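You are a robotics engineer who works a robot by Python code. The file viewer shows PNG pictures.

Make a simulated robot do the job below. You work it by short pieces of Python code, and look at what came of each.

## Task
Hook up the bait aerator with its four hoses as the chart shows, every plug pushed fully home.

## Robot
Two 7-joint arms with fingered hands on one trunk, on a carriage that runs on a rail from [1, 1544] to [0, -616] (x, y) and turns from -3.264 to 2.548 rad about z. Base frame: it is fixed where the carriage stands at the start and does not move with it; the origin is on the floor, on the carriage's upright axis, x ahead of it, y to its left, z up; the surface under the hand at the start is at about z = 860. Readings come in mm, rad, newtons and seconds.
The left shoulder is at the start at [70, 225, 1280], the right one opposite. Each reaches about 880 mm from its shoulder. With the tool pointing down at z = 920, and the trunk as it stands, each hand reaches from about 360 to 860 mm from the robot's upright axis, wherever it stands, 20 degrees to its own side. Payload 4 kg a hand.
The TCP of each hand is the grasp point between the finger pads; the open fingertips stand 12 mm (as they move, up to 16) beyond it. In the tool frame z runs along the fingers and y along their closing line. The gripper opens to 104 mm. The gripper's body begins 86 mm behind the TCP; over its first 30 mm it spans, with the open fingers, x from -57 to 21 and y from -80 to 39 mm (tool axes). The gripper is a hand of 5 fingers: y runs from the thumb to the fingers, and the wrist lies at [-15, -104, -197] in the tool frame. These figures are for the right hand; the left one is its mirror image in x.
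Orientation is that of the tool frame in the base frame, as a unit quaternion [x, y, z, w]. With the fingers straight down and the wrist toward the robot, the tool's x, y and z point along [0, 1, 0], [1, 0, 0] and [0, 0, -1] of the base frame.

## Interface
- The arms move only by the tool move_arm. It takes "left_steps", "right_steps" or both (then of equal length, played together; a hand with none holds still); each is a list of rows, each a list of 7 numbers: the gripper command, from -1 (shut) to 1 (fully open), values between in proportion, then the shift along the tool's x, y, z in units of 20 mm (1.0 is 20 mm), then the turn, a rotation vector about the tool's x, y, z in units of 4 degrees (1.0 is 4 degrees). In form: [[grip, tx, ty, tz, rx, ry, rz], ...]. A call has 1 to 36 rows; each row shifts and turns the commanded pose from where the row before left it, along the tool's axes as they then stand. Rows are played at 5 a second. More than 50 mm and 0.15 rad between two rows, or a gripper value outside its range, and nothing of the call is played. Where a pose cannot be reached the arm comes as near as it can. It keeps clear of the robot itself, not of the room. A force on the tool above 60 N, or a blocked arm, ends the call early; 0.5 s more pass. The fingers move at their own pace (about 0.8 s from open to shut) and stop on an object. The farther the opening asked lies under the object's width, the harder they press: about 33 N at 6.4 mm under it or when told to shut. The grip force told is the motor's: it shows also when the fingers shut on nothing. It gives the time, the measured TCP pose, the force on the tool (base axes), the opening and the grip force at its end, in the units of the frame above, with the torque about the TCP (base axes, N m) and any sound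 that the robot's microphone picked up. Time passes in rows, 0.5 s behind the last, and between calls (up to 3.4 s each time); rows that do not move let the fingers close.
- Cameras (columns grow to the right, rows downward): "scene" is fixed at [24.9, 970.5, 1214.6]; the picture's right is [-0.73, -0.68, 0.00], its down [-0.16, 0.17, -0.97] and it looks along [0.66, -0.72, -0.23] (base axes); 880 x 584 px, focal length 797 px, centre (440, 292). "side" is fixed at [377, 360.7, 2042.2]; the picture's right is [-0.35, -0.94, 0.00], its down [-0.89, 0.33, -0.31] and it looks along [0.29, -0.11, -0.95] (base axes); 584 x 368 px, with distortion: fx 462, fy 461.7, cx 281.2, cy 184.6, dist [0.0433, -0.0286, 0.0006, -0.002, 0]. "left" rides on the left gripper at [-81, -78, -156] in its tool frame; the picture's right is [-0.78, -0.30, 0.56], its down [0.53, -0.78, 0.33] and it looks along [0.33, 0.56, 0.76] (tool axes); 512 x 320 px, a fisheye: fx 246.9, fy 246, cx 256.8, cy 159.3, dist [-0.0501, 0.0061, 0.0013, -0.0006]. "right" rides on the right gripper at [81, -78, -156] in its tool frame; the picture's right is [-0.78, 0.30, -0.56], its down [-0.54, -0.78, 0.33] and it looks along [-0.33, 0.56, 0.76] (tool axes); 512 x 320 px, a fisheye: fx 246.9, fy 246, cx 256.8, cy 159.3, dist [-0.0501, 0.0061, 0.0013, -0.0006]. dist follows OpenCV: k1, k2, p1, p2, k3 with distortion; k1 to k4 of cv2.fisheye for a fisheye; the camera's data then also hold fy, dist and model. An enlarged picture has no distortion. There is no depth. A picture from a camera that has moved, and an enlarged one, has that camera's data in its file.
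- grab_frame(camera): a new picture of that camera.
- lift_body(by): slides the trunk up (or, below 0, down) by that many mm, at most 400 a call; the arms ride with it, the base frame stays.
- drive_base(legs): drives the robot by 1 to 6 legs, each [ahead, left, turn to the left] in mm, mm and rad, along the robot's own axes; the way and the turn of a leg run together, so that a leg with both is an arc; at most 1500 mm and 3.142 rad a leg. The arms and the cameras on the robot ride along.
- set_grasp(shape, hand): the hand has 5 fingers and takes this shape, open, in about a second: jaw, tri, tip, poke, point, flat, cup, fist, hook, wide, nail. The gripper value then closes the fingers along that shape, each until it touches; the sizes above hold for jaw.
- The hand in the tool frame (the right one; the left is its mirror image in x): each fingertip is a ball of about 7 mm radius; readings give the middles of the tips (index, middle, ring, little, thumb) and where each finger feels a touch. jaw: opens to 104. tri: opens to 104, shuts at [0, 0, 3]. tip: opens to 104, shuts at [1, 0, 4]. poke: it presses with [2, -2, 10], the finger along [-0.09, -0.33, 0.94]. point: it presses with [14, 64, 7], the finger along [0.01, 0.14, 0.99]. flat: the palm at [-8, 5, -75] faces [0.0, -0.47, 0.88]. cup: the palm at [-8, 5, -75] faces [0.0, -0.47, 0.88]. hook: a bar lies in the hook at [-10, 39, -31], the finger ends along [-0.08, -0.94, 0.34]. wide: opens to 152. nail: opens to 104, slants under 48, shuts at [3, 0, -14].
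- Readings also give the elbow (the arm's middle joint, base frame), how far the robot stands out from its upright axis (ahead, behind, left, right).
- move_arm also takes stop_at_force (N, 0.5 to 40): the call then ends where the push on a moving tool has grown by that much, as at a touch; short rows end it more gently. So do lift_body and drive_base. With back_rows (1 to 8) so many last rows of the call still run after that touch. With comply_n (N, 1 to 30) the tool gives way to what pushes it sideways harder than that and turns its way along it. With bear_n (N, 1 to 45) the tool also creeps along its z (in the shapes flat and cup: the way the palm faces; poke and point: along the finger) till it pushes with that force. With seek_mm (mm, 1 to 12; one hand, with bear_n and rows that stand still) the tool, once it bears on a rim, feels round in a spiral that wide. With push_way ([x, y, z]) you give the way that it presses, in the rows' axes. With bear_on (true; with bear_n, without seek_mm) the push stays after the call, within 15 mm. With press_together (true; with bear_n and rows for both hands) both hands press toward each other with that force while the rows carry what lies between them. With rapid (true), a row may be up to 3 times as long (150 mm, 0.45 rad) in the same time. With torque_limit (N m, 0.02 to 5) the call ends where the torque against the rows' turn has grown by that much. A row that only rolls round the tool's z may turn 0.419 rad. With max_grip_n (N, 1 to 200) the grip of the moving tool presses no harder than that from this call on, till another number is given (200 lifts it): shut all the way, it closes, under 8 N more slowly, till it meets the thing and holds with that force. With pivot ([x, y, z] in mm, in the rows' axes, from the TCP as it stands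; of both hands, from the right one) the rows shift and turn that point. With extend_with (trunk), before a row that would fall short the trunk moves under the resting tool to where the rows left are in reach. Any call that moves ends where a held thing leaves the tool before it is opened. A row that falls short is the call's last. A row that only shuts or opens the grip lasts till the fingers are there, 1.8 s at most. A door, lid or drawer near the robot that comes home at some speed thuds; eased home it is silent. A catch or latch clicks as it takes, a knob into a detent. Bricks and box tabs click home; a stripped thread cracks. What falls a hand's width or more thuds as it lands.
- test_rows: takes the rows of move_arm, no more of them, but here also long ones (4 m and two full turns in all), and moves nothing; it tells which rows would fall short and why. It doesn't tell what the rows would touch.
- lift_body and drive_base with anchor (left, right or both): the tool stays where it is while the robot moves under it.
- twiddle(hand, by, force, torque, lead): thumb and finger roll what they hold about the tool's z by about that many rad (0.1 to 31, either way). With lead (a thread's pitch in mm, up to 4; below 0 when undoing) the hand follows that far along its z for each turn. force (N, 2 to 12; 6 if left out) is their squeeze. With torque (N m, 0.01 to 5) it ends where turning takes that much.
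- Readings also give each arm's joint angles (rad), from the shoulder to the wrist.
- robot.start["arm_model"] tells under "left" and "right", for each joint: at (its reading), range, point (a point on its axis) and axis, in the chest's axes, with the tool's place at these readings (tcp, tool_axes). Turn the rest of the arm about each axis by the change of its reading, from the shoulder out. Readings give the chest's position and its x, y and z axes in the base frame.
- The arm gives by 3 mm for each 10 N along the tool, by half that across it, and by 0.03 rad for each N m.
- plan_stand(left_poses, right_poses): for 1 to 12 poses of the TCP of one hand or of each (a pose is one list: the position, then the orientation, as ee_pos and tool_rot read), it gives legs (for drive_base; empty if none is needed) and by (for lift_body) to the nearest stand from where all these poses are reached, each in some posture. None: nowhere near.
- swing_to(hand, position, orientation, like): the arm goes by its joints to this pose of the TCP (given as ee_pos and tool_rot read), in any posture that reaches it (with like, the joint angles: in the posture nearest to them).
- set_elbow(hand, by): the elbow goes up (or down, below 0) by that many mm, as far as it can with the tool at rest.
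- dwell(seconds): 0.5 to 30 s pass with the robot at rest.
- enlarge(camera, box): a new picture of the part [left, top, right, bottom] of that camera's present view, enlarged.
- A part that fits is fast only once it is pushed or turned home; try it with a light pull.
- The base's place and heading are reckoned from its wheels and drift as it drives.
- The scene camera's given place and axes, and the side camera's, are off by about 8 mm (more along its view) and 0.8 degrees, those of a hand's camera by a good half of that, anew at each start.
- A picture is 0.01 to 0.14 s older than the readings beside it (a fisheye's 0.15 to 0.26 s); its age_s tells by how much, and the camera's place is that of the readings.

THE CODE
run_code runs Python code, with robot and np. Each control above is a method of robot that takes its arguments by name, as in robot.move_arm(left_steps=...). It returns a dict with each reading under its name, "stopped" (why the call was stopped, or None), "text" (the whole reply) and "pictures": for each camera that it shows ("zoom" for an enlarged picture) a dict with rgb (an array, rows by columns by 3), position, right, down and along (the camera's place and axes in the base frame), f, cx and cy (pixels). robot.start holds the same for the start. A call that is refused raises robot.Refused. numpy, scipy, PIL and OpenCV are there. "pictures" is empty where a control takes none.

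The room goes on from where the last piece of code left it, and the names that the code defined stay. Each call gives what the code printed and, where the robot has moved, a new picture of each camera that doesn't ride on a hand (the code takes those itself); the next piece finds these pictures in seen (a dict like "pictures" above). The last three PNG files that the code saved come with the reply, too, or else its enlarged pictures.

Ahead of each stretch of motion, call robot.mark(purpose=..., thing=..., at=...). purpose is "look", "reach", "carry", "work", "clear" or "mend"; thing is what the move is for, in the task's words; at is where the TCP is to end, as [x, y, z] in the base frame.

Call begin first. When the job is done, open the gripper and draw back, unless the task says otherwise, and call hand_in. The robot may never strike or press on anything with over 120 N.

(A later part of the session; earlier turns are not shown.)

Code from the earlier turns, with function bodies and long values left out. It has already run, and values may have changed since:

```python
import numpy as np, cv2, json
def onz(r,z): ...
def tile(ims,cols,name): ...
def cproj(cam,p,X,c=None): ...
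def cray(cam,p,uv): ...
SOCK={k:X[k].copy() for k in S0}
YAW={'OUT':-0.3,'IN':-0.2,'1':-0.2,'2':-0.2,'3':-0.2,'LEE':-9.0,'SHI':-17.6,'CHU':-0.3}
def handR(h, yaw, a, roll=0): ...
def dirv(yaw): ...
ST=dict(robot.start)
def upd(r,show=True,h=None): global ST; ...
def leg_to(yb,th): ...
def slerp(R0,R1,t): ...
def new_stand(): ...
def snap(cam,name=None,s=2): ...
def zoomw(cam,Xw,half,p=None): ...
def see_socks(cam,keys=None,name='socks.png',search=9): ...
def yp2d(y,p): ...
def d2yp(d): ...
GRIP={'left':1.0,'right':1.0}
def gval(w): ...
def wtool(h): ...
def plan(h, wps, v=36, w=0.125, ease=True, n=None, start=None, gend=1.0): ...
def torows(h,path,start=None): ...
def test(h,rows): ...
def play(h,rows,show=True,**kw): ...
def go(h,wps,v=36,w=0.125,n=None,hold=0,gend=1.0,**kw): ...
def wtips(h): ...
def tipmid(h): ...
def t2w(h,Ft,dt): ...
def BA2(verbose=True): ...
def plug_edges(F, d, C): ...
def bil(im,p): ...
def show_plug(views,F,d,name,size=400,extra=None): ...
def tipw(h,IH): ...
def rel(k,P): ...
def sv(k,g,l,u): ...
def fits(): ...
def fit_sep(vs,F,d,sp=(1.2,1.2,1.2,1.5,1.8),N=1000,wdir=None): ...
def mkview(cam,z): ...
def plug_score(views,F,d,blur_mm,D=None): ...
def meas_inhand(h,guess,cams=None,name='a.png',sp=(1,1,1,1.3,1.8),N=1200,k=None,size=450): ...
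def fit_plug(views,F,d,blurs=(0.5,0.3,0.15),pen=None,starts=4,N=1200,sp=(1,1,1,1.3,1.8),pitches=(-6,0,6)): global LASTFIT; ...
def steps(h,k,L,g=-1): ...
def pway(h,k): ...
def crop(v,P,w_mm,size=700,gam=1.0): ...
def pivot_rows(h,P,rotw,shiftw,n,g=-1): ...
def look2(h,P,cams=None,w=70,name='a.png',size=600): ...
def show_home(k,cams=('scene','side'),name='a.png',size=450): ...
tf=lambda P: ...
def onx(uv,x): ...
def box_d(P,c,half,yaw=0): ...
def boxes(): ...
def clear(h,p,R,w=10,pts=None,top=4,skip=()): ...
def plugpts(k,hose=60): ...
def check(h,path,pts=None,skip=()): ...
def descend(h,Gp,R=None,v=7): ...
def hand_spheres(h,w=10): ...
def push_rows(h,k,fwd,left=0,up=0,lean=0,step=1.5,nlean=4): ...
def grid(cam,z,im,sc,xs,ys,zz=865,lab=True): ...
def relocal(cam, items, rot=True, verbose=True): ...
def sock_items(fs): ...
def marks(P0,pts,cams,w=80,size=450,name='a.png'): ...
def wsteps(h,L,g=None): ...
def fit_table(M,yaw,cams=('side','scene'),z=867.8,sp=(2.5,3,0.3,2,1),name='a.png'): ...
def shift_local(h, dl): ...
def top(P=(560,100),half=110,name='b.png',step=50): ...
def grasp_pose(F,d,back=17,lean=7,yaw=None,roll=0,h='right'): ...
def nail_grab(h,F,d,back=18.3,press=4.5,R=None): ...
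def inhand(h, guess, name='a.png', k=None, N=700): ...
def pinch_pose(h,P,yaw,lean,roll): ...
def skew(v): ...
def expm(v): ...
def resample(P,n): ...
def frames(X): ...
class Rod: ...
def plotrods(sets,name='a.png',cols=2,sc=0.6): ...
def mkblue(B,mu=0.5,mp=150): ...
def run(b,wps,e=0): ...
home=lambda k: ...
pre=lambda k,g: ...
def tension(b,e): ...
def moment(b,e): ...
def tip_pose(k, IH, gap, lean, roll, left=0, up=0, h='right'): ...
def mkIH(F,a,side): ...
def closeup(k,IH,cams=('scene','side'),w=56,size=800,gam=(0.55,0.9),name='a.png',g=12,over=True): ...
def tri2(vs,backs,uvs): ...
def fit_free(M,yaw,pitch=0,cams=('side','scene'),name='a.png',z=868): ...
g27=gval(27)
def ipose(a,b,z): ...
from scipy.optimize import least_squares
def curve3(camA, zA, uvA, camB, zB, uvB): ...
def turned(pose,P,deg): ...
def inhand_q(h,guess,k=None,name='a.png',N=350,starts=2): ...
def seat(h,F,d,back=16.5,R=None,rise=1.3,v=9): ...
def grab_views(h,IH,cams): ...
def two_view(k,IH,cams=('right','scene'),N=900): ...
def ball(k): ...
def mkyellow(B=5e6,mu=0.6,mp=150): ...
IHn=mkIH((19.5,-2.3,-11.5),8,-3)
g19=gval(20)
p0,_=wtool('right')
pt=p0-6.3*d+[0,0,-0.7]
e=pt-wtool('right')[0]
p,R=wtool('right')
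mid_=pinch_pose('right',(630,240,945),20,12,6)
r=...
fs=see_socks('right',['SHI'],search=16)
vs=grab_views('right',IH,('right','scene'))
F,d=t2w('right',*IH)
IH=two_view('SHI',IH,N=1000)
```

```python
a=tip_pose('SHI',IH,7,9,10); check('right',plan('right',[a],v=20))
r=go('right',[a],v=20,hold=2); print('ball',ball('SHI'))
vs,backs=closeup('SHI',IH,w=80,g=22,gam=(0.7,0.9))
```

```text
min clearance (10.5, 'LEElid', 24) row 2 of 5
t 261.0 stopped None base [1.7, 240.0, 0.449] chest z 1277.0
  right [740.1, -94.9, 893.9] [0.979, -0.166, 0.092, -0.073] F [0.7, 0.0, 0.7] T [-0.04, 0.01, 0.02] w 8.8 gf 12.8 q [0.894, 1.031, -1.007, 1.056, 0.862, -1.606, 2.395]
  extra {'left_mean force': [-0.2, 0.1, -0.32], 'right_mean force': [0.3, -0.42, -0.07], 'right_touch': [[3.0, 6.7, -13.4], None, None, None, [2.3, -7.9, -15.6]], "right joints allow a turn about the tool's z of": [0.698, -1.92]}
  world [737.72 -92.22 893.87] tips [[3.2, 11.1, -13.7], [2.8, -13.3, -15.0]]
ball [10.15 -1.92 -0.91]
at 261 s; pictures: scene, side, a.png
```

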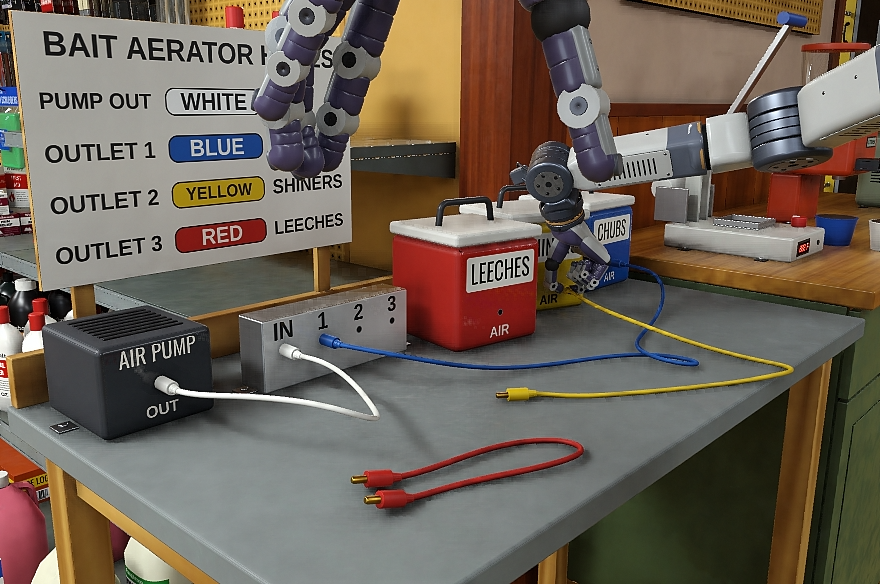

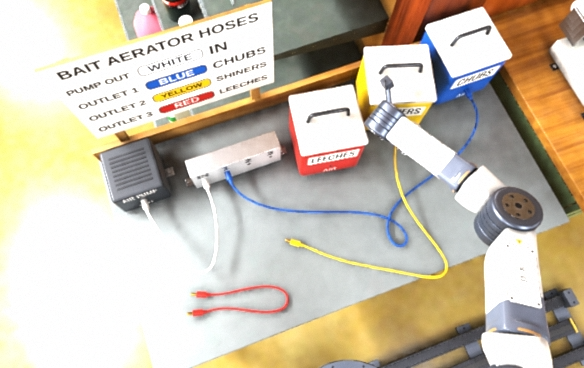

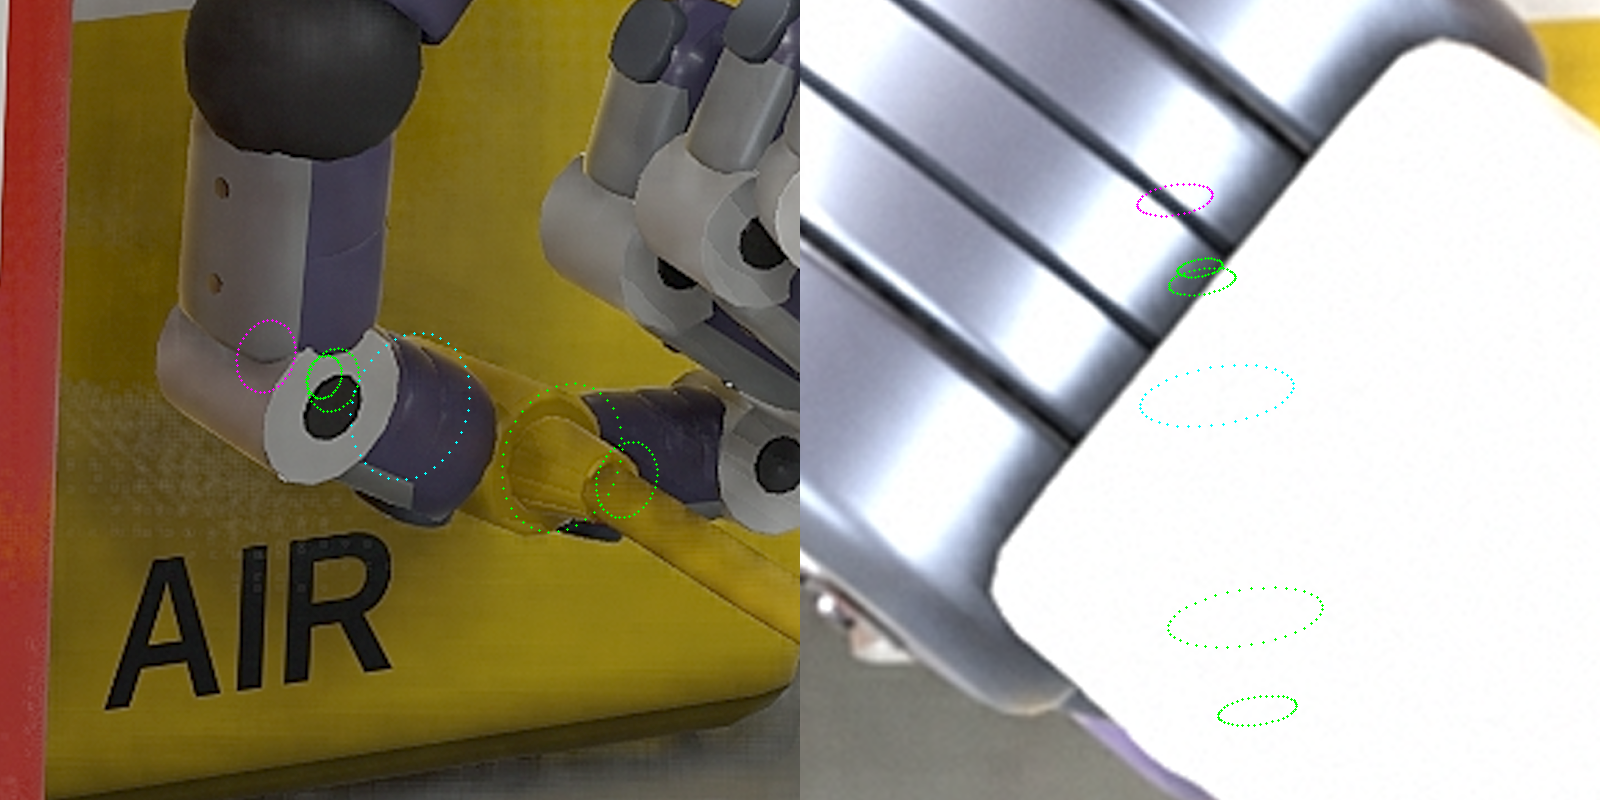

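```python
robot.mark(purpose='work',thing='push the yellow plug into SHINERS',at=[float(v) for v in wtool('right')[0]+sv('SHI',-21,1,0)])
L=[(2,0.7,0.3),(2,0.6,0.2),(1.9,0,0),(1.7,0,0),(1.7,0,0),(1.6,0,0),(1.5,0.1,0.2),(1.3,0.2,0.2),(1.2,0.2,0)]
r=play('right',steps('right','SHI',L),stop_at_force=6,max_grip_n=24); print('ball',ball('SHI'),'pinch',rel('SHI',tipmid('right')))
vs,backs=closeup('SHI',IH,cams=('scene',),w=80,g=22,gam=(0.7,0.9))
```

```text
t 263.4 stopped None base [1.7, 240.0, 0.449] chest z 1277.0
  right [754.4, -97.0, 895.6] [0.979, -0.166, 0.092, -0.073] F [-3.8, -1.5, -0.8] T [0.01, -0.01, -0.07] w 8.2 gf 24.8 q [0.932, 0.988, -1.007, 0.962, 0.84, -1.595, 2.346]
  extra {'right_touch': [[3.9, 6.8, -14.1], None, None, None, [3.5, -8.0, -15.7]], "right joints allow a turn about the tool's z of": [0.524, -1.92]}
  world [752.02 -94.32 895.57] tips [[3.2, 10.3, -14.1], [2.9, -13.2, -15.7]]
ball [-4.12  0.39  0.79] pinch [26.17  0.92  0.87]
at 263 s; pictures: scene, side, a.png
```

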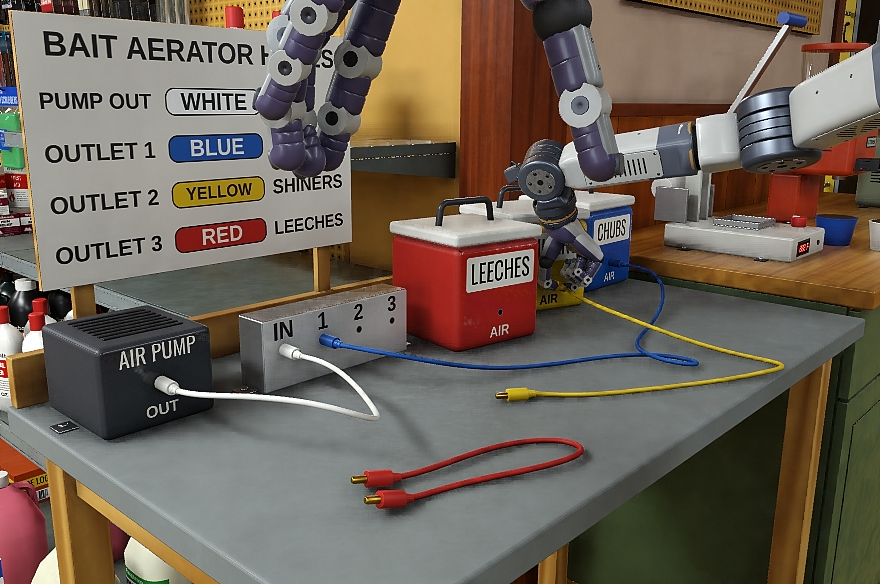

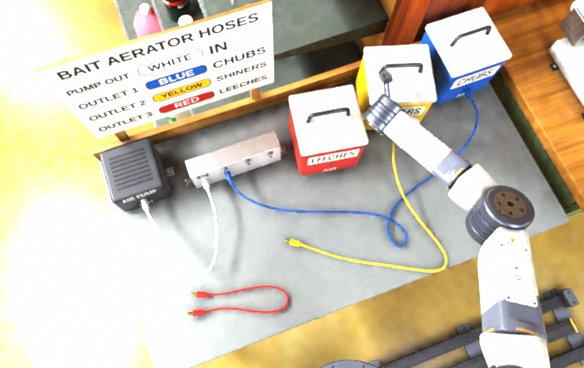

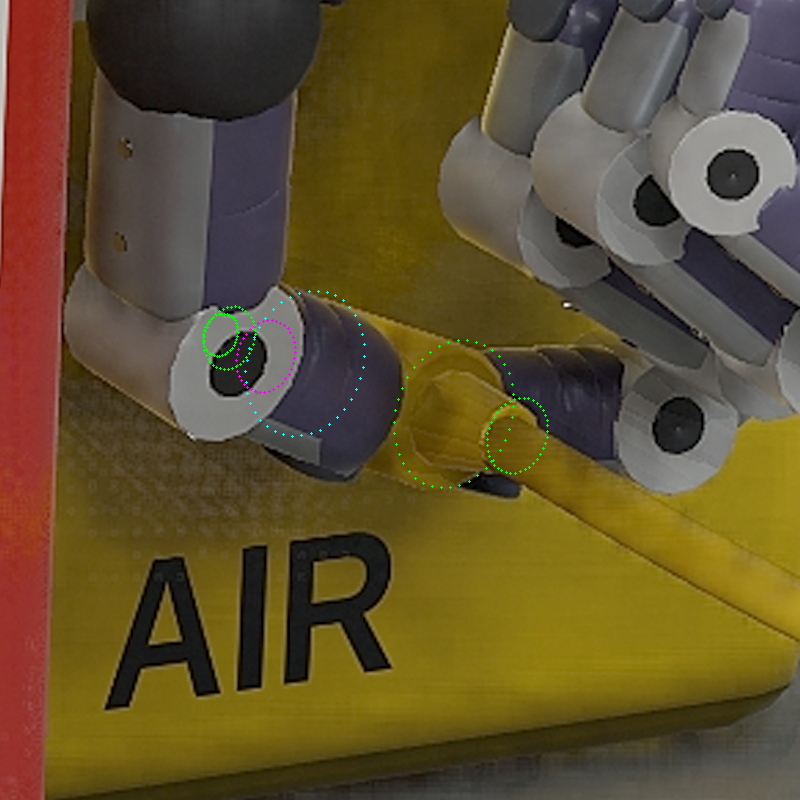

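```python
rows=push_rows('right','SHI',13,left=1.6,up=-0.7,lean=1,step=1.4,nlean=7)
r=play('right',rows,stop_at_force=13,max_grip_n=27); print('pinch',rel('SHI',tipmid('right')))
show_home('SHI',cams=('scene',),name='a.png',size=600); vs,backs=closeup('SHI',IH,cams=('scene',),w=80,g=22,gam=(0.7,0.9),name='b.png',over=False)
```

```text
t 265.8 stopped None base [1.7, 240.0, 0.449] chest z 1279.2
  right [761.9, -100.7, 895.3] [0.978, -0.171, 0.1, -0.069] F [-15.0, 0.5, -0.1] T [0.03, -0.24, -0.12] w 8.2 gf 27.0 q [0.951, 0.956, -1.011, 0.894, 0.817, -1.571, 2.328]
  extra {'right_touch': [[4.1, 6.9, -13.6], None, None, None, [1.8, -7.7, -15.9]], "right joints allow a turn about the tool's z of": [0.524, -1.92], 'heard': 'snap'}
  world [759.52 -98.03 895.27] tips [[4.7, 11.2, -13.9], [2.0, -11.9, -16.1]]
pinch [17.91 -1.39  0.54]
at 266 s; pictures: scene, side, a.png, b.png
```

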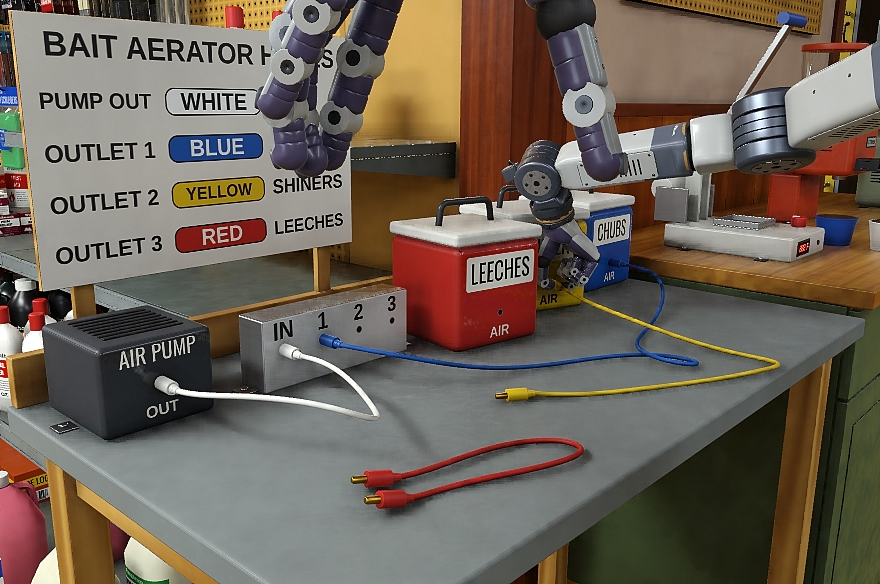

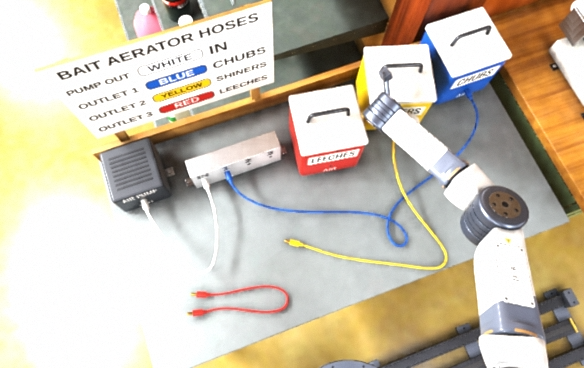

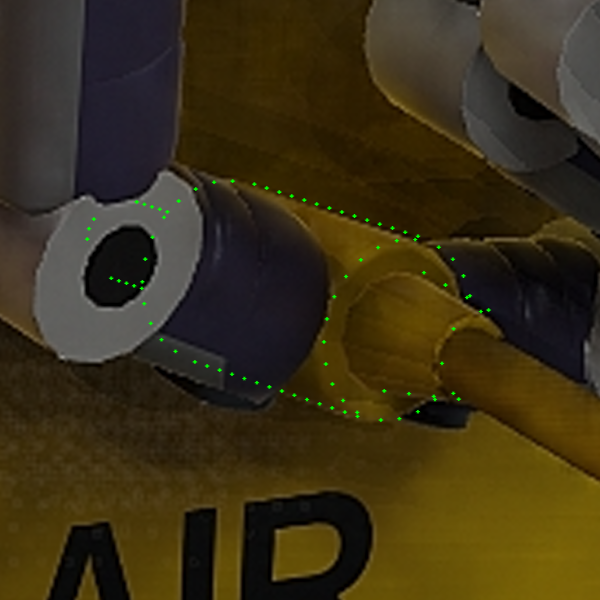

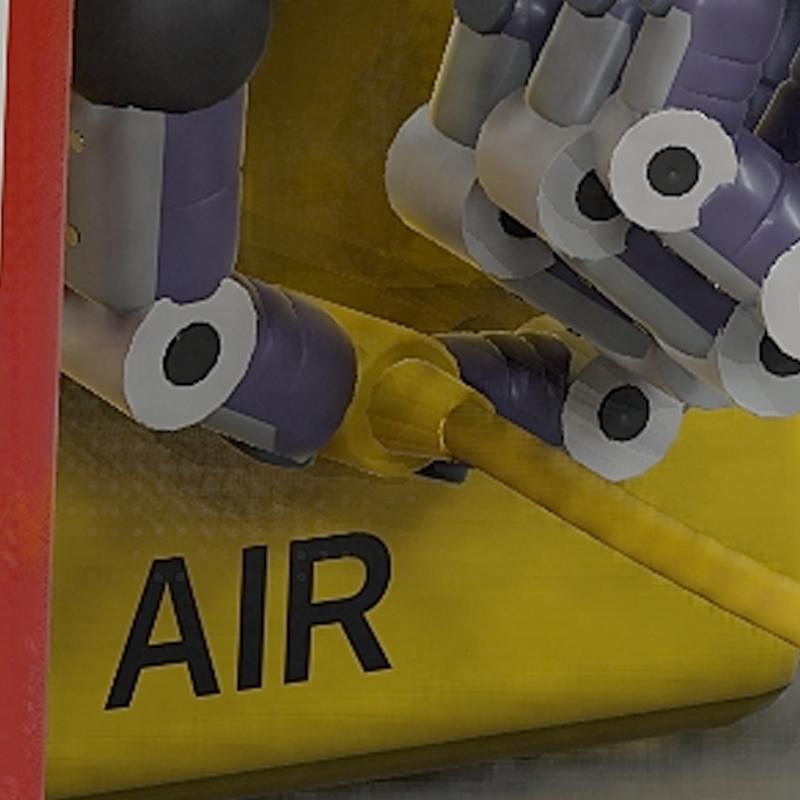

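```python
robot.mark(purpose='work',thing='light pull on the yellow plug in SHINERS',at=[float(v) for v in wtool('right')[0]+sv('SHI',3,0,0)])
L=[(-2.6,-0.7,0),(-2.6,-0.6,0),(-1.9,-0.5,0),(-1.3,-0.3,0),(0,0,0),(0,0,0)]
r=play('right',steps('right','SHI',L)); print('pinch',rel('SHI',tipmid('right')))
show_home('SHI',cams=('scene',),name='a.png',size=600); top((600,180),85,'b.png')
o,dd=cray('side',snap('side'),np.array([294,242.])); M=onz((o,dd),868); print(M)
FB,dB=fit_free(M,50,0,name='c.png')
```

```text
t 267.1 stopped None base [1.7, 240.0, 0.449] chest z 1277.0
  right [760.4, -99.1, 895.1] [0.978, -0.167, 0.1, -0.072] F [1.5, -2.3, 0.3] T [0.03, 0.06, 0.04] w 8.1 gf 27.0 q [0.962, 0.988, -1.054, 0.939, 0.853, -1.569, 2.353]
  extra {'left_mean force': [-0.06, 0.18, -0.05], 'right_mean force': [1.36, -2.42, 0.23], 'right_touch': [[4.3, 7.0, -13.9], None, None, None, [3.6, -7.6, -15.9]], "right joints allow a turn about the tool's z of": [0.524, -1.92]}
  world [758.02 -96.43 895.07] tips [[3.9, 9.9, -14.0], [4.2, -12.6, -16.8]]
pinch [19.17  0.49  1.01]
[571.12 255.08 868.  ]
[575.18 265.06 868.08] [56.91  0.45] 0.764
at 267 s; pictures: scene, side, a.png, b.png, c.png
```

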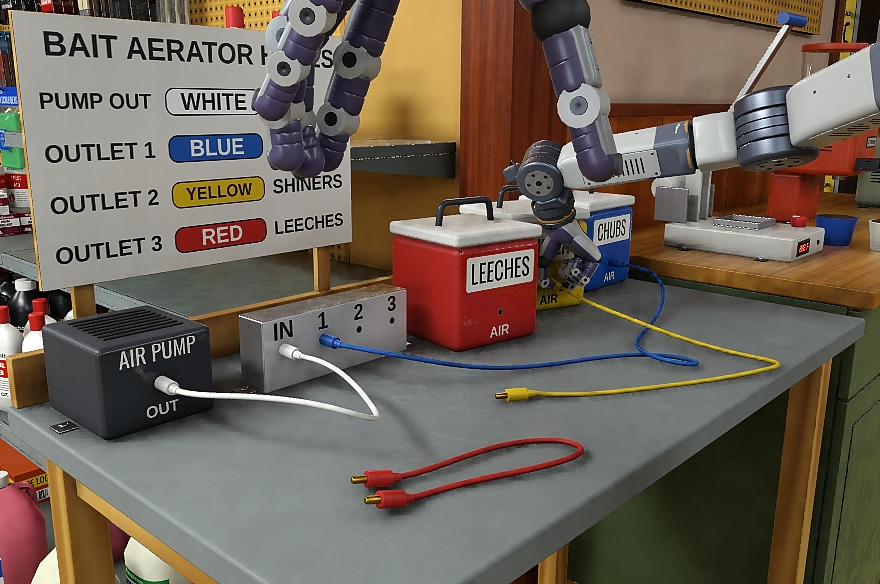

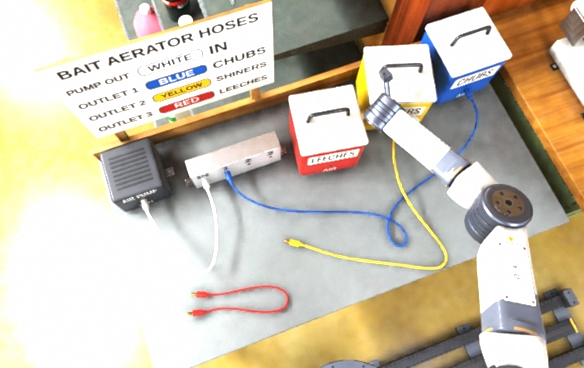

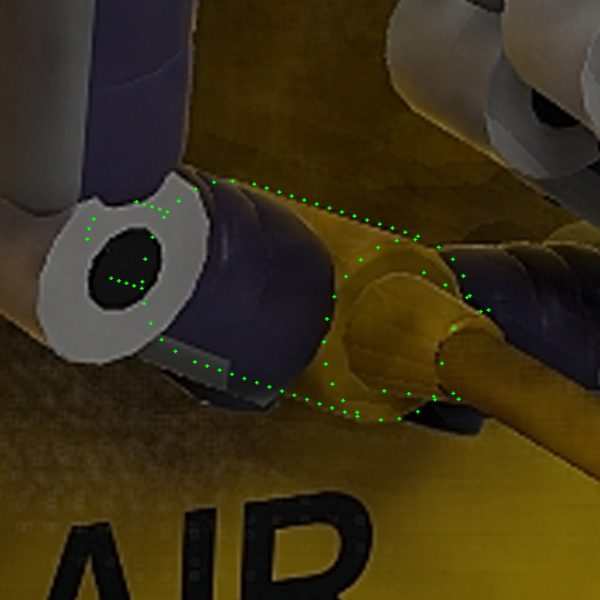

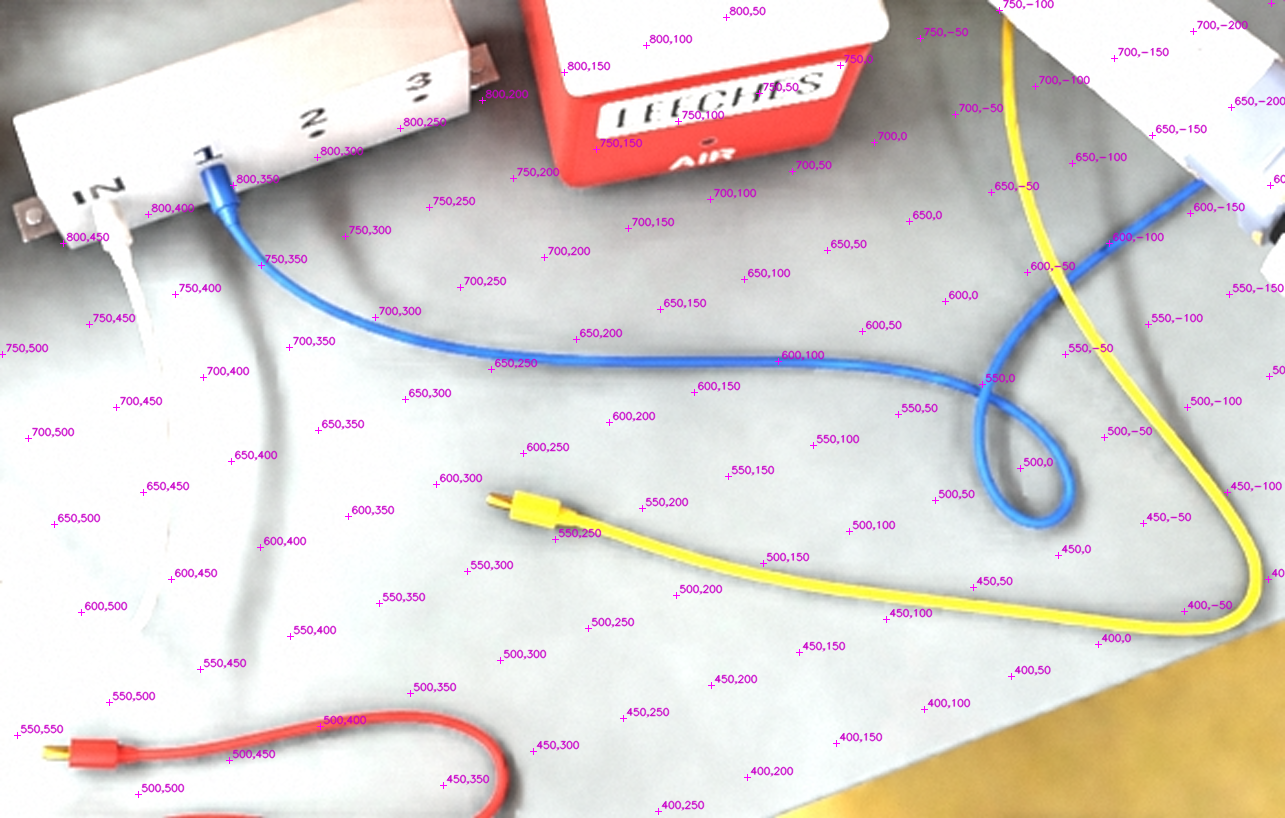

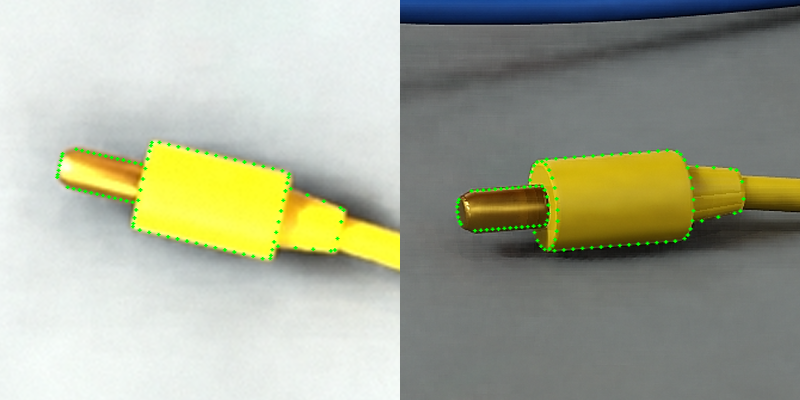

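```python
g0=rel('SHI',tipmid('right'))[0]
r=play('right',steps('right','SHI',[(-1.4,-0.7,0),(0,0,0),(0,0,0)]),show=False); g1=rel('SHI',tipmid('right'))[0]; print('pinch moved',g1-g0,'pull',np.array(r['right_mean force'])@dirv(YAW['SHI']))
Gp,Rg,tcp=grasp_pose(FB,yp2d(d2yp(dB)[0],0),lean=9); YBN=551
hov=(tcp+[0,240-YBN,80],Rg,g27); p,R=wtool('right')
wps=[(p+sv('SHI',12,0,30),R,g27),(p+sv('SHI',85,-12,48),slerp(R,Rg,0.15),g27),hov]
path=[(p+sv('SHI',-1.2,0,0),R,g27)]*3+plan('right',wps,v=36,w=0.125); path=[(a,b,g27) for a,b,g in path]; rows=torows('right',path)
print([clear('right',a,b,27,plugpts('SHI'),1)[0] for a,b,g in path]); t=test('right',rows); print(t[:30])
cmin=min(clear('right',a,b,27,plugpts('SHI'),1)[0][0] for a,b,g in path[3:])
if g1-g0<1.2 and cmin>6 and t.startswith('every'):
    robot.mark(purpose='clear',thing='let go of the yellow plug in SHINERS',at=[float(v) for v in hov[0]])
    r=play('right',rows)
    if not r['stopped']:
        robot.mark(purpose='reach',thing='free yellow plug',at=[float(v) for v in tcp])
        r=upd(robot.drive_base(legs=[leg_to(YBN,26)]),h='right'); new_stand()
        r=go('right',[(tcp+[0,0,30],Rg,g27)],v=22,hold=2)
        show_home('SHI',name='b.png'); F2,d2=fit_table(FB-10*dB,d2yp(dB)[0],cams=('right','scene'),z=868); print('dl',F2-FB); snap('right','c')
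```

```text
pinch moved 0.6077455919314048 pull 4.9057886406383515
[(3.2, 'SHIplug', 10), (3.2, 'SHIplug', 10), (3.2, 'SHIplug', 10), (9.8, 'SHIplug', 0), (29.0, 'SHIplug', 0), (44.9, 'SHIhose', 0), (53.1, 'SHIhose', 0), (60.5, 'SHIhose', 0), (69.7, 'SHIhose', 0), (79.3, 'SHIhose', 0), (85.8, 'SHIhose', 1), (87.6, 'table', 0), (86.7, 'table', 0), (85.2, 'table', 0), (82.9, 'table', 5), (80.4, 'table', 5), (79.1, 'table', 5)]
every row is in reach
right fi
t 271.7 stopped None base [1.7, 240.0, 0.449] chest z 1275.5
  right [565.4, -63.7, 931.6] [0.877, 0.475, 0.071, -0.037] F [-0.2, 0.0, 0.0] T [0.0, 0.02, -0.03] w 28.0 gf 0.1 q [0.538, 1.758, -1.21, 2.157, 0.482, -0.949, 2.108]
  extra {"right joints allow a turn about the tool's z of": [1.571, -6.283]}
  world [563.02 -60.98 931.57] tips [[1.0, 21.7, -14.2], [3.0, -21.4, -14.3]]
t 274.0 stopped None base [0.7, 552.9, 0.459] chest z 1277.4
  right [569.8, 253.4, 932.1] [0.874, 0.478, 0.072, -0.039] F [0.3, -0.3, -0.3] T [0.01, -0.03, 0.02] w 28.0 gf 0.1 q [0.538, 1.758, -1.21, 2.157, 0.483, -0.949, 2.108]
t 275.4 stopped None base [0.7, 552.9, 0.459] chest z 1276.7
  right [565.7, 249.0, 883.0] [0.876, 0.475, 0.068, -0.035] F [-0.4, -0.4, 0.0] T [-0.01, -0.05, 0.02] w 28.0 gf 0.0 q [0.49, 1.665, -1.274, 2.07, 0.358, -0.929, 2.201]
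  extra {'left_mean force': [0.13, -0.28, 0.2], 'right_mean force': [0.07, 0.1, 0.02], "right joints allow a turn about the tool's z of": [1.571, -0.873]}
  world [565.63 251.56 882.97] tips [[1.0, 21.7, -14.2], [3.0, -21.4, -14.3]]
[580.15 266.39 868.37] [57.91  2.54] 0.753
dl [4.97 1.34 0.3 ]
at 275 s; pictures: scene, side, b.png, a.png, c.png
```

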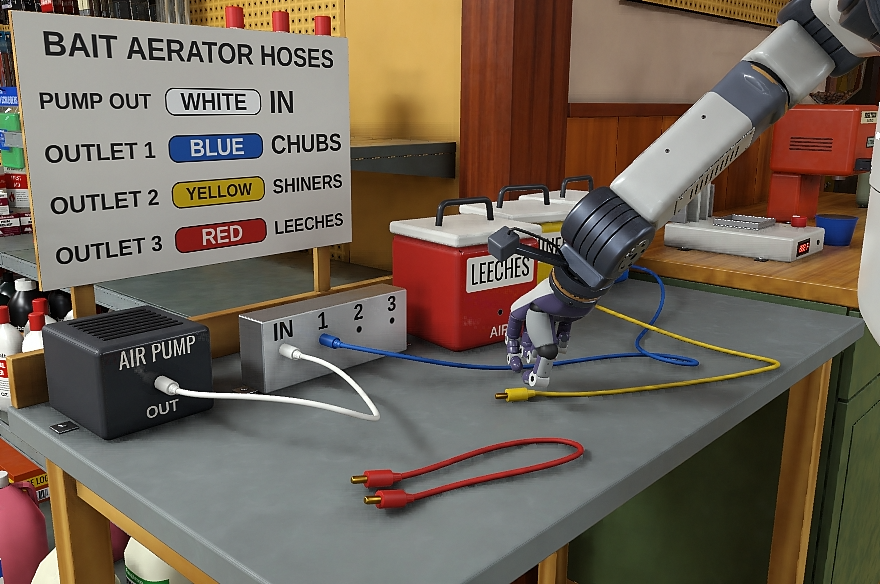

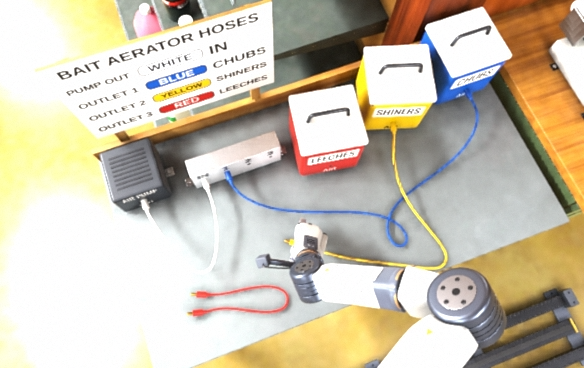

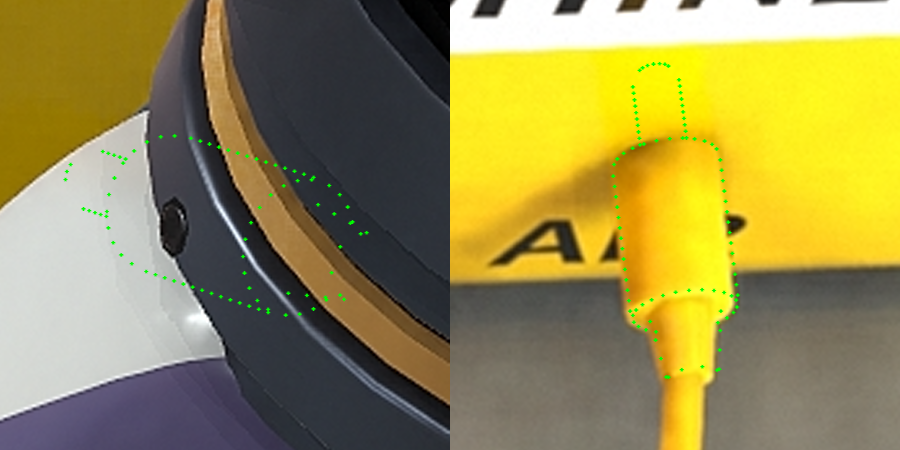

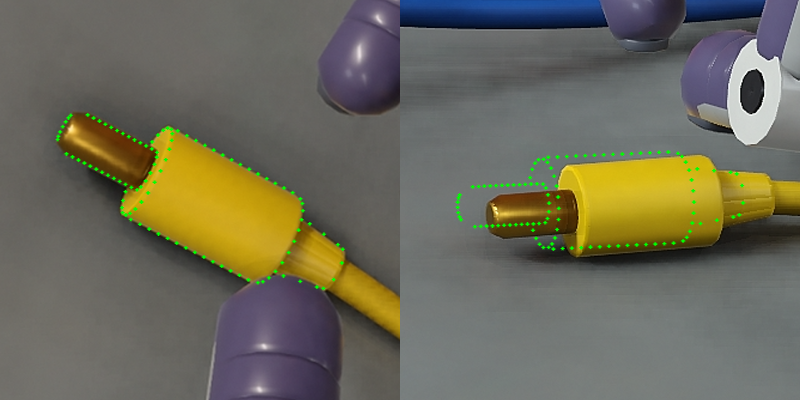

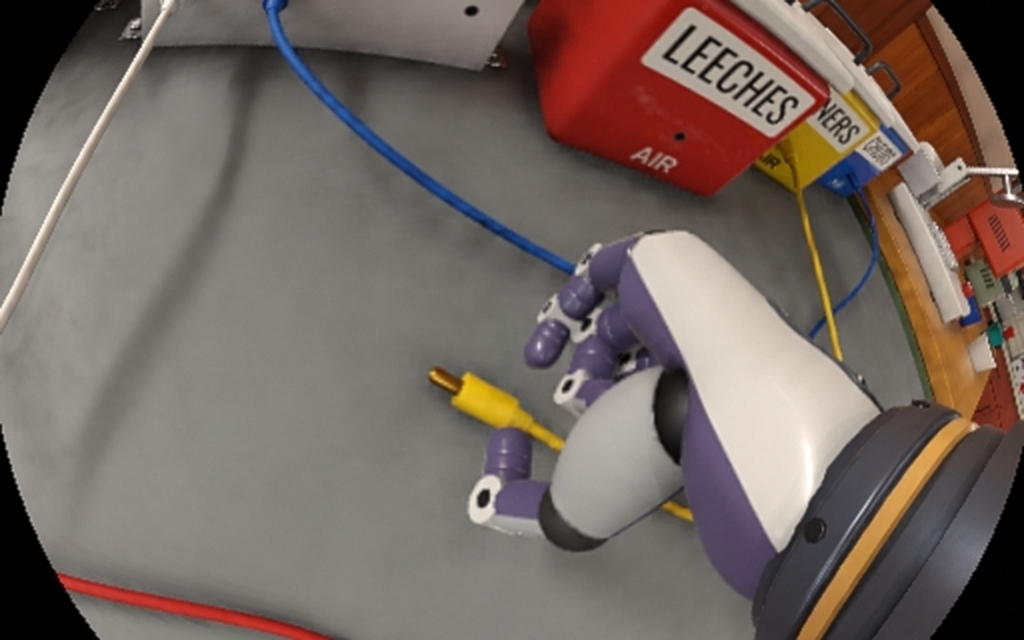

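```python
shift_local('right',F2-FB)
def trace3(color,guess,cams=('scene','side'),half=(110,60)):
    # refines a hose's centre line against its colour in two views
    G=np.array(guess,float); M=G.mean(0); Ds=[]
    for c,hf in zip(cams,half):
        z=zoomw(c,M,hf); hsv=cv2.cvtColor(z['rgb'],cv2.COLOR_RGB2HSV); lo,hi={'blue':(100,118),'yellow':(22,34)}.get(color,(170,8))
        m=(((hsv[...,0]>=lo)&(hsv[...,0]<=hi)) if lo<hi else ((hsv[...,0]>=lo)|(hsv[...,0]<=hi)))&(hsv[...,1]>110)&(hsv[...,2]>45)
        m=m.astype(np.uint8); D=cv2.distanceTransform(1-m,cv2.DIST_L2,5)-np.minimum(cv2.distanceTransform(m,cv2.DIST_L2,5),8)+8; Ds.append((c,z,cv2.GaussianBlur(D,(0,0),1.5)))
    from scipy.ndimage import map_coordinates
    def res(x):
        X=resample(x.reshape(-1,3),50); r=[]
        for c,z,D in Ds: u=cproj(c,z,X); r.append(map_coordinates(D,[u[:,1]-.5,u[:,0]-.5],order=1,mode='nearest'))
        return np.concatenate(r+[0.08*(x-G.ravel())])
    s=least_squares(res,G.ravel(),loss='soft_l1',f_scale=6,diff_step=1e-4,max_nfev=40); X=resample(s.x.reshape(-1,3),60); ims=[]
    for c,z,D in Ds:
        im=z['rgb'].copy()
        for u in cproj(c,z,X): cv2.circle(im,(int(u[0]),int(u[1])),1,(0,255,0),-1)
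        ims.append(im)
    tile(ims,2,'a.png'); print(s.x.reshape(-1,3).round(0).tolist()); return X
BL1=trace3('blue',[[760,357,909],[730,341,903],[695,298,888],[665,245,875],[640,190,866]])
obs2={**plugpts('1',1),'blue':(BL1,3)}; IHn=mkIH((20.5,-1.8,-12),6,-3)
for roll in(10,16,22):
    print(roll,[ (g,clear('right',*tip_pose('2',IHn,g,7,roll),pts=obs2,top=1)[0]) for g in(-14,0,7,20,35,50)],clear('right',*tip_pose('2',IHn,-14,9,roll),w=22,pts=obs2,top=2))
```

```text
[[762.0, 357.0, 909.0], [727.0, 343.0, 907.0], [684.0, 302.0, 896.0], [654.0, 248.0, 881.0], [632.0, 192.0, 870.0]]
10 [(-14, (4.9, 'manifold', 6)), (0, (8.3, '1plug', 5)), (7, (9.6, '1plug', 5)), (20, (6.4, 'blue', 5)), (35, (1.9, 'blue', 5)), (50, (-0.5, 'blue', 5))] [(3.7, '1plug', 5), (5.5, 'manifold', 5)]
16 [(-14, (5.6, 'manifold', 6)), (0, (10.5, '1plug', 5)), (7, (11.8, '1plug', 5)), (20, (9.0, 'blue', 5)), (35, (5.0, 'blue', 5)), (50, (3.1, 'blue', 5))] [(5.9, 'manifold', 5), (6.3, '1plug', 5)]
22 [(-14, (5.9, 'manifold', 5)), (0, (13.2, '1plug', 5)), (7, (14.4, '1plug', 5)), (20, (12.1, 'blue', 5)), (35, (8.4, 'blue', 5)), (50, (6.5, 'blue', 5))] [(6.3, 'manifold', 5), (9.6, '1plug', 5)]
at 275 s; pictures: a.png
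```

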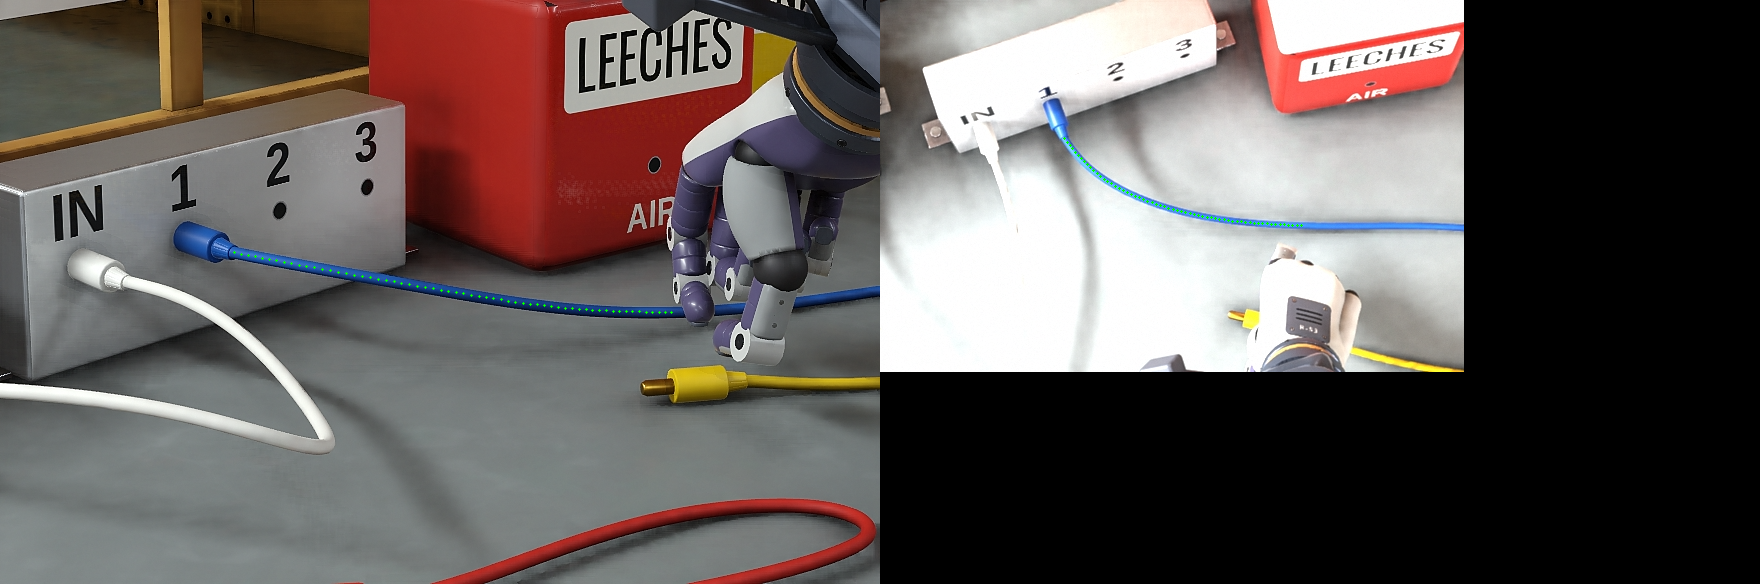

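```python
def seat(h,F,d,back=17.5,R=None,rise=0.6,v=9):
    Gp=F-back*d; p,R0=wtool(h); R=R0 if R is None else R; tm=np.array([2.8,-1.0,-14.3]); g=GRIP[h]; pt=np.array([Gp[0],Gp[1],869.5])-R@tm
    r=go(h,[(pt,R,g)],v=v,w=0.08,stop_at_force=5,show=False)
    e=pt-wtool(h)[0]; print('down',tipmid(h),'err',e,r['stopped'])
    if r['stopped'] and tipmid(h)[2]>872.5: return None
    p,R=wtool(h); dn=[float(x) for x in R.T@np.array([0,0,-1.])]
    r=play(h,wsteps(h,[(e[0]*0.6,e[1]*0.6,-1.2),(0,0,-0.8),(0,0,0),(0,0,0)]),bear_n=2.2,push_way=dn,show=False); z0=wtool(h)[0][2]; e=pt-wtool(h)[0]
    print('touch',wtips(h)[[0,4]],'F',r.get(h+'_mean force'),'tcp z',z0,'err',e[:2])
    r=play(h,wsteps(h,[(e[0]*0.7,e[1]*0.7,0.75+rise)])+[[-1,0,0,0,0,0,0]]*4,max_grip_n=9)
    print('rose',wtool(h)[0][2]-z0,'err',(pt-wtool(h)[0])[:2],'tips',wtips(h)[[0,4]]); return r
yw=d2yp(dB)[0]; r=seat('right',FB,yp2d(yw,0),R=handR('right',yw,9,0))
IH=two_view('2',mkIH((20.5,-1.8,-11.5),8,0)); 
vs=look2('right',tipmid('right'),cams=('scene',),w=70,size=800,name='b.png')
```

```text
down [564.13 248.9  868.26] err [2.02 0.29 1.06] None
touch [[582.91 236.14 866.09]
 [546.82 259.14 866.56]] F [-0.98, -0.13, 3.62] tcp z 851.9737482091316 err [0.82 0.39]
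t 280.4 stopped None base [0.7, 552.9, 0.459] chest z 1276.7
  right [572.5, 248.8, 853.8] [0.877, 0.475, 0.066, -0.036] F [0.0, 0.1, 0.0] T [-0.01, 0.03, 0.03] w 9.5 gf 9.1 q [0.468, 1.593, -1.29, 1.99, 0.309, -0.908, 2.227]
  extra {'left_mean force': [-0.25, 0.23, -0.12], 'right_mean force': [-0.28, 0.08, 0.17], 'right_touch': [[2.9, 6.0, -14.3], None, None, None, [3.5, -8.5, -15.0]], "right joints allow a turn about the tool's z of": [1.745, -0.873]}
  world [567.46 250.02 853.77] tips [[3.5, 10.5, -14.3], [1.9, -13.4, -14.6]]
rose 1.7999999999999545 err [-1.28 -0.61] tips [[576.97 245.38 868.43]
 [556.07 257.08 868.5 ]]
tool (array([ 18.49,  -4.3 , -12.9 ]), array([ 0.99, -0.05,  0.12])) yaw/pitch [59.93  1.62] 0.5 BALL [218.46 -23.14 -40.4 ] tail [240.86 -62.15 -41.67] pinch [230.16 -47.52 -41.55]
at 280 s; pictures: scene, side, a.png, b.png
```

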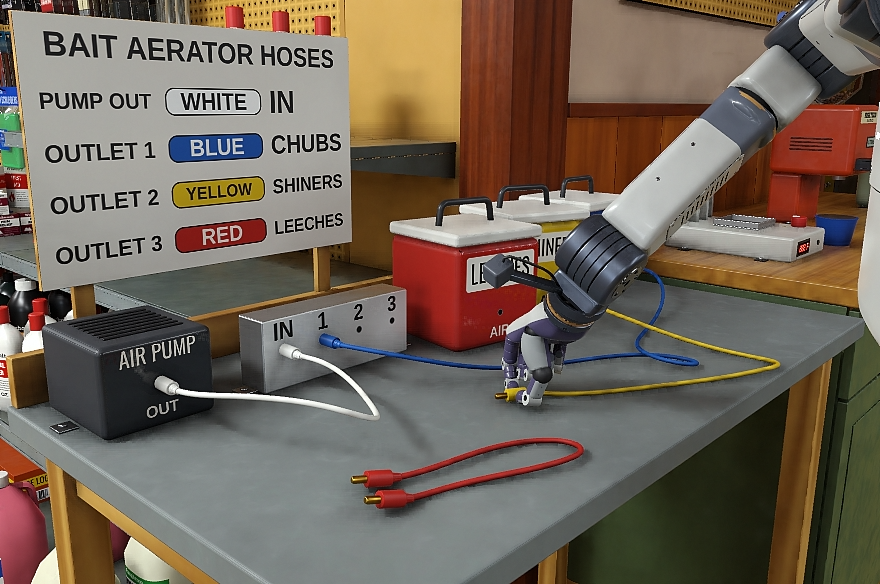

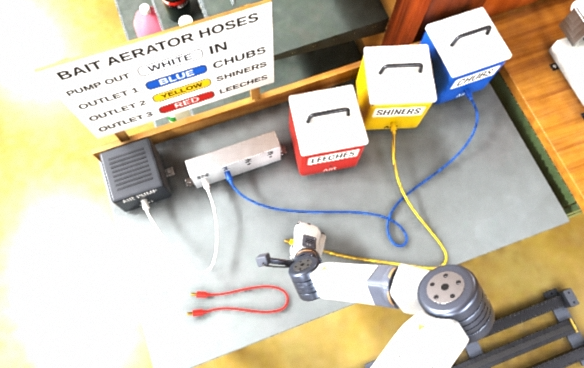

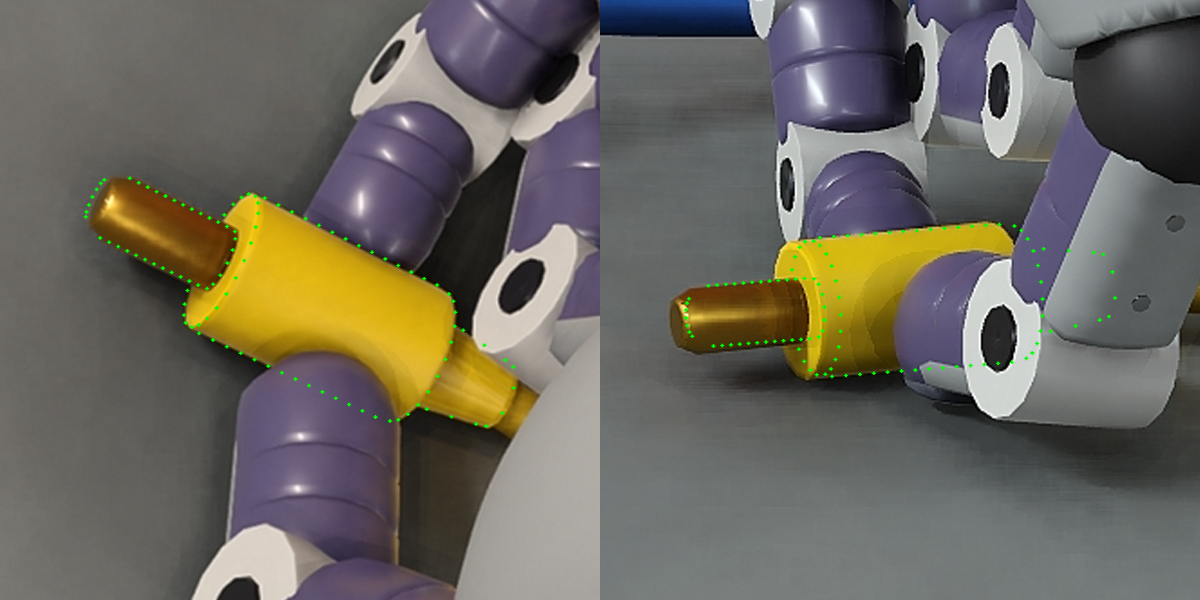

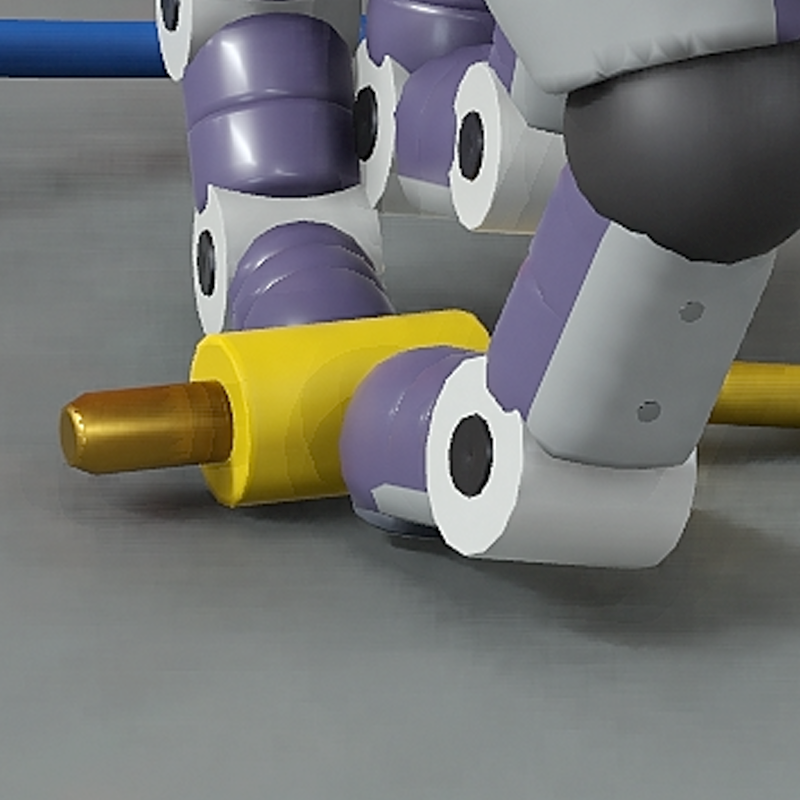

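```python
IH=mkIH((19.5,-2.3,-11.8),6,-3)
robot.mark(purpose='carry',thing='yellow hose plug to outlet 2',at=[float(v) for v in tip_pose('2',IH,7,7,16)[0]])
p,R=wtool('right'); a=turned(tip_pose('2',IH,56,8,16,left=-6,up=16),SOCK['2']+sv('2',56,-6,16),5)
wps=[(p+[2,2,20],R),pinch_pose('right',(625,272,928),36,9,8),a]; check('right',plan('right',wps,v=26,w=0.115)[2:],obs2)
r=go('right',wps,v=26,w=0.115,hold=2,max_grip_n=13)
fs=see_socks('right',['2','3'],search=12); relocal('right',sock_items(fs),rot=False); IH=two_view('2',IH); snap('right','c')
```

```text
min clearance (20.4, 'blue', 5) row 8 of 9
t 283.2 stopped None base [0.7, 552.9, 0.459] chest z 1276.7
  right [714.5, 293.0, 911.2] [0.987, 0.013, 0.071, -0.141] F [1.1, -0.1, -0.6] T [-0.01, -0.02, 0.01] w 7.4 gf 13.0 q [0.803, 1.152, -0.958, 1.407, 0.929, -1.532, 2.269]
  extra {'left_mean force': [0.22, 0.09, 0.26], 'right_mean force': [0.07, -0.58, -0.4], 'right_touch': [[2.9, 5.1, -14.4], None, None, None, [1.5, -9.5, -14.5]], "right joints allow a turn about the tool's z of": [1.571, -1.571]}
  world [709.47 294.18 911.17] tips [[3.9, 10.0, -13.3], [0.7, -14.2, -13.8]]
right 2 True d [18.87 -4.74] score 0.91 ratio 1.13
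right 3 True d [13.55 -4.79] score 0.97 ratio 1.14
local shift [0.92 1.23 0.02] turn -0.0 resid [0.17 0.16]
tool (array([ 18.4 ,  -2.12, -11.67]), array([ 0.99, -0.14,  0.09])) yaw/pitch [9.35 5.36] 0.51 BALL [59.13 -2.1  16.53] tail [103.31  -9.53  12.33] pinch [86.11 -4.6  14.97]
at 287 s; pictures: scene, side, socks.png, a.png, c.png
```

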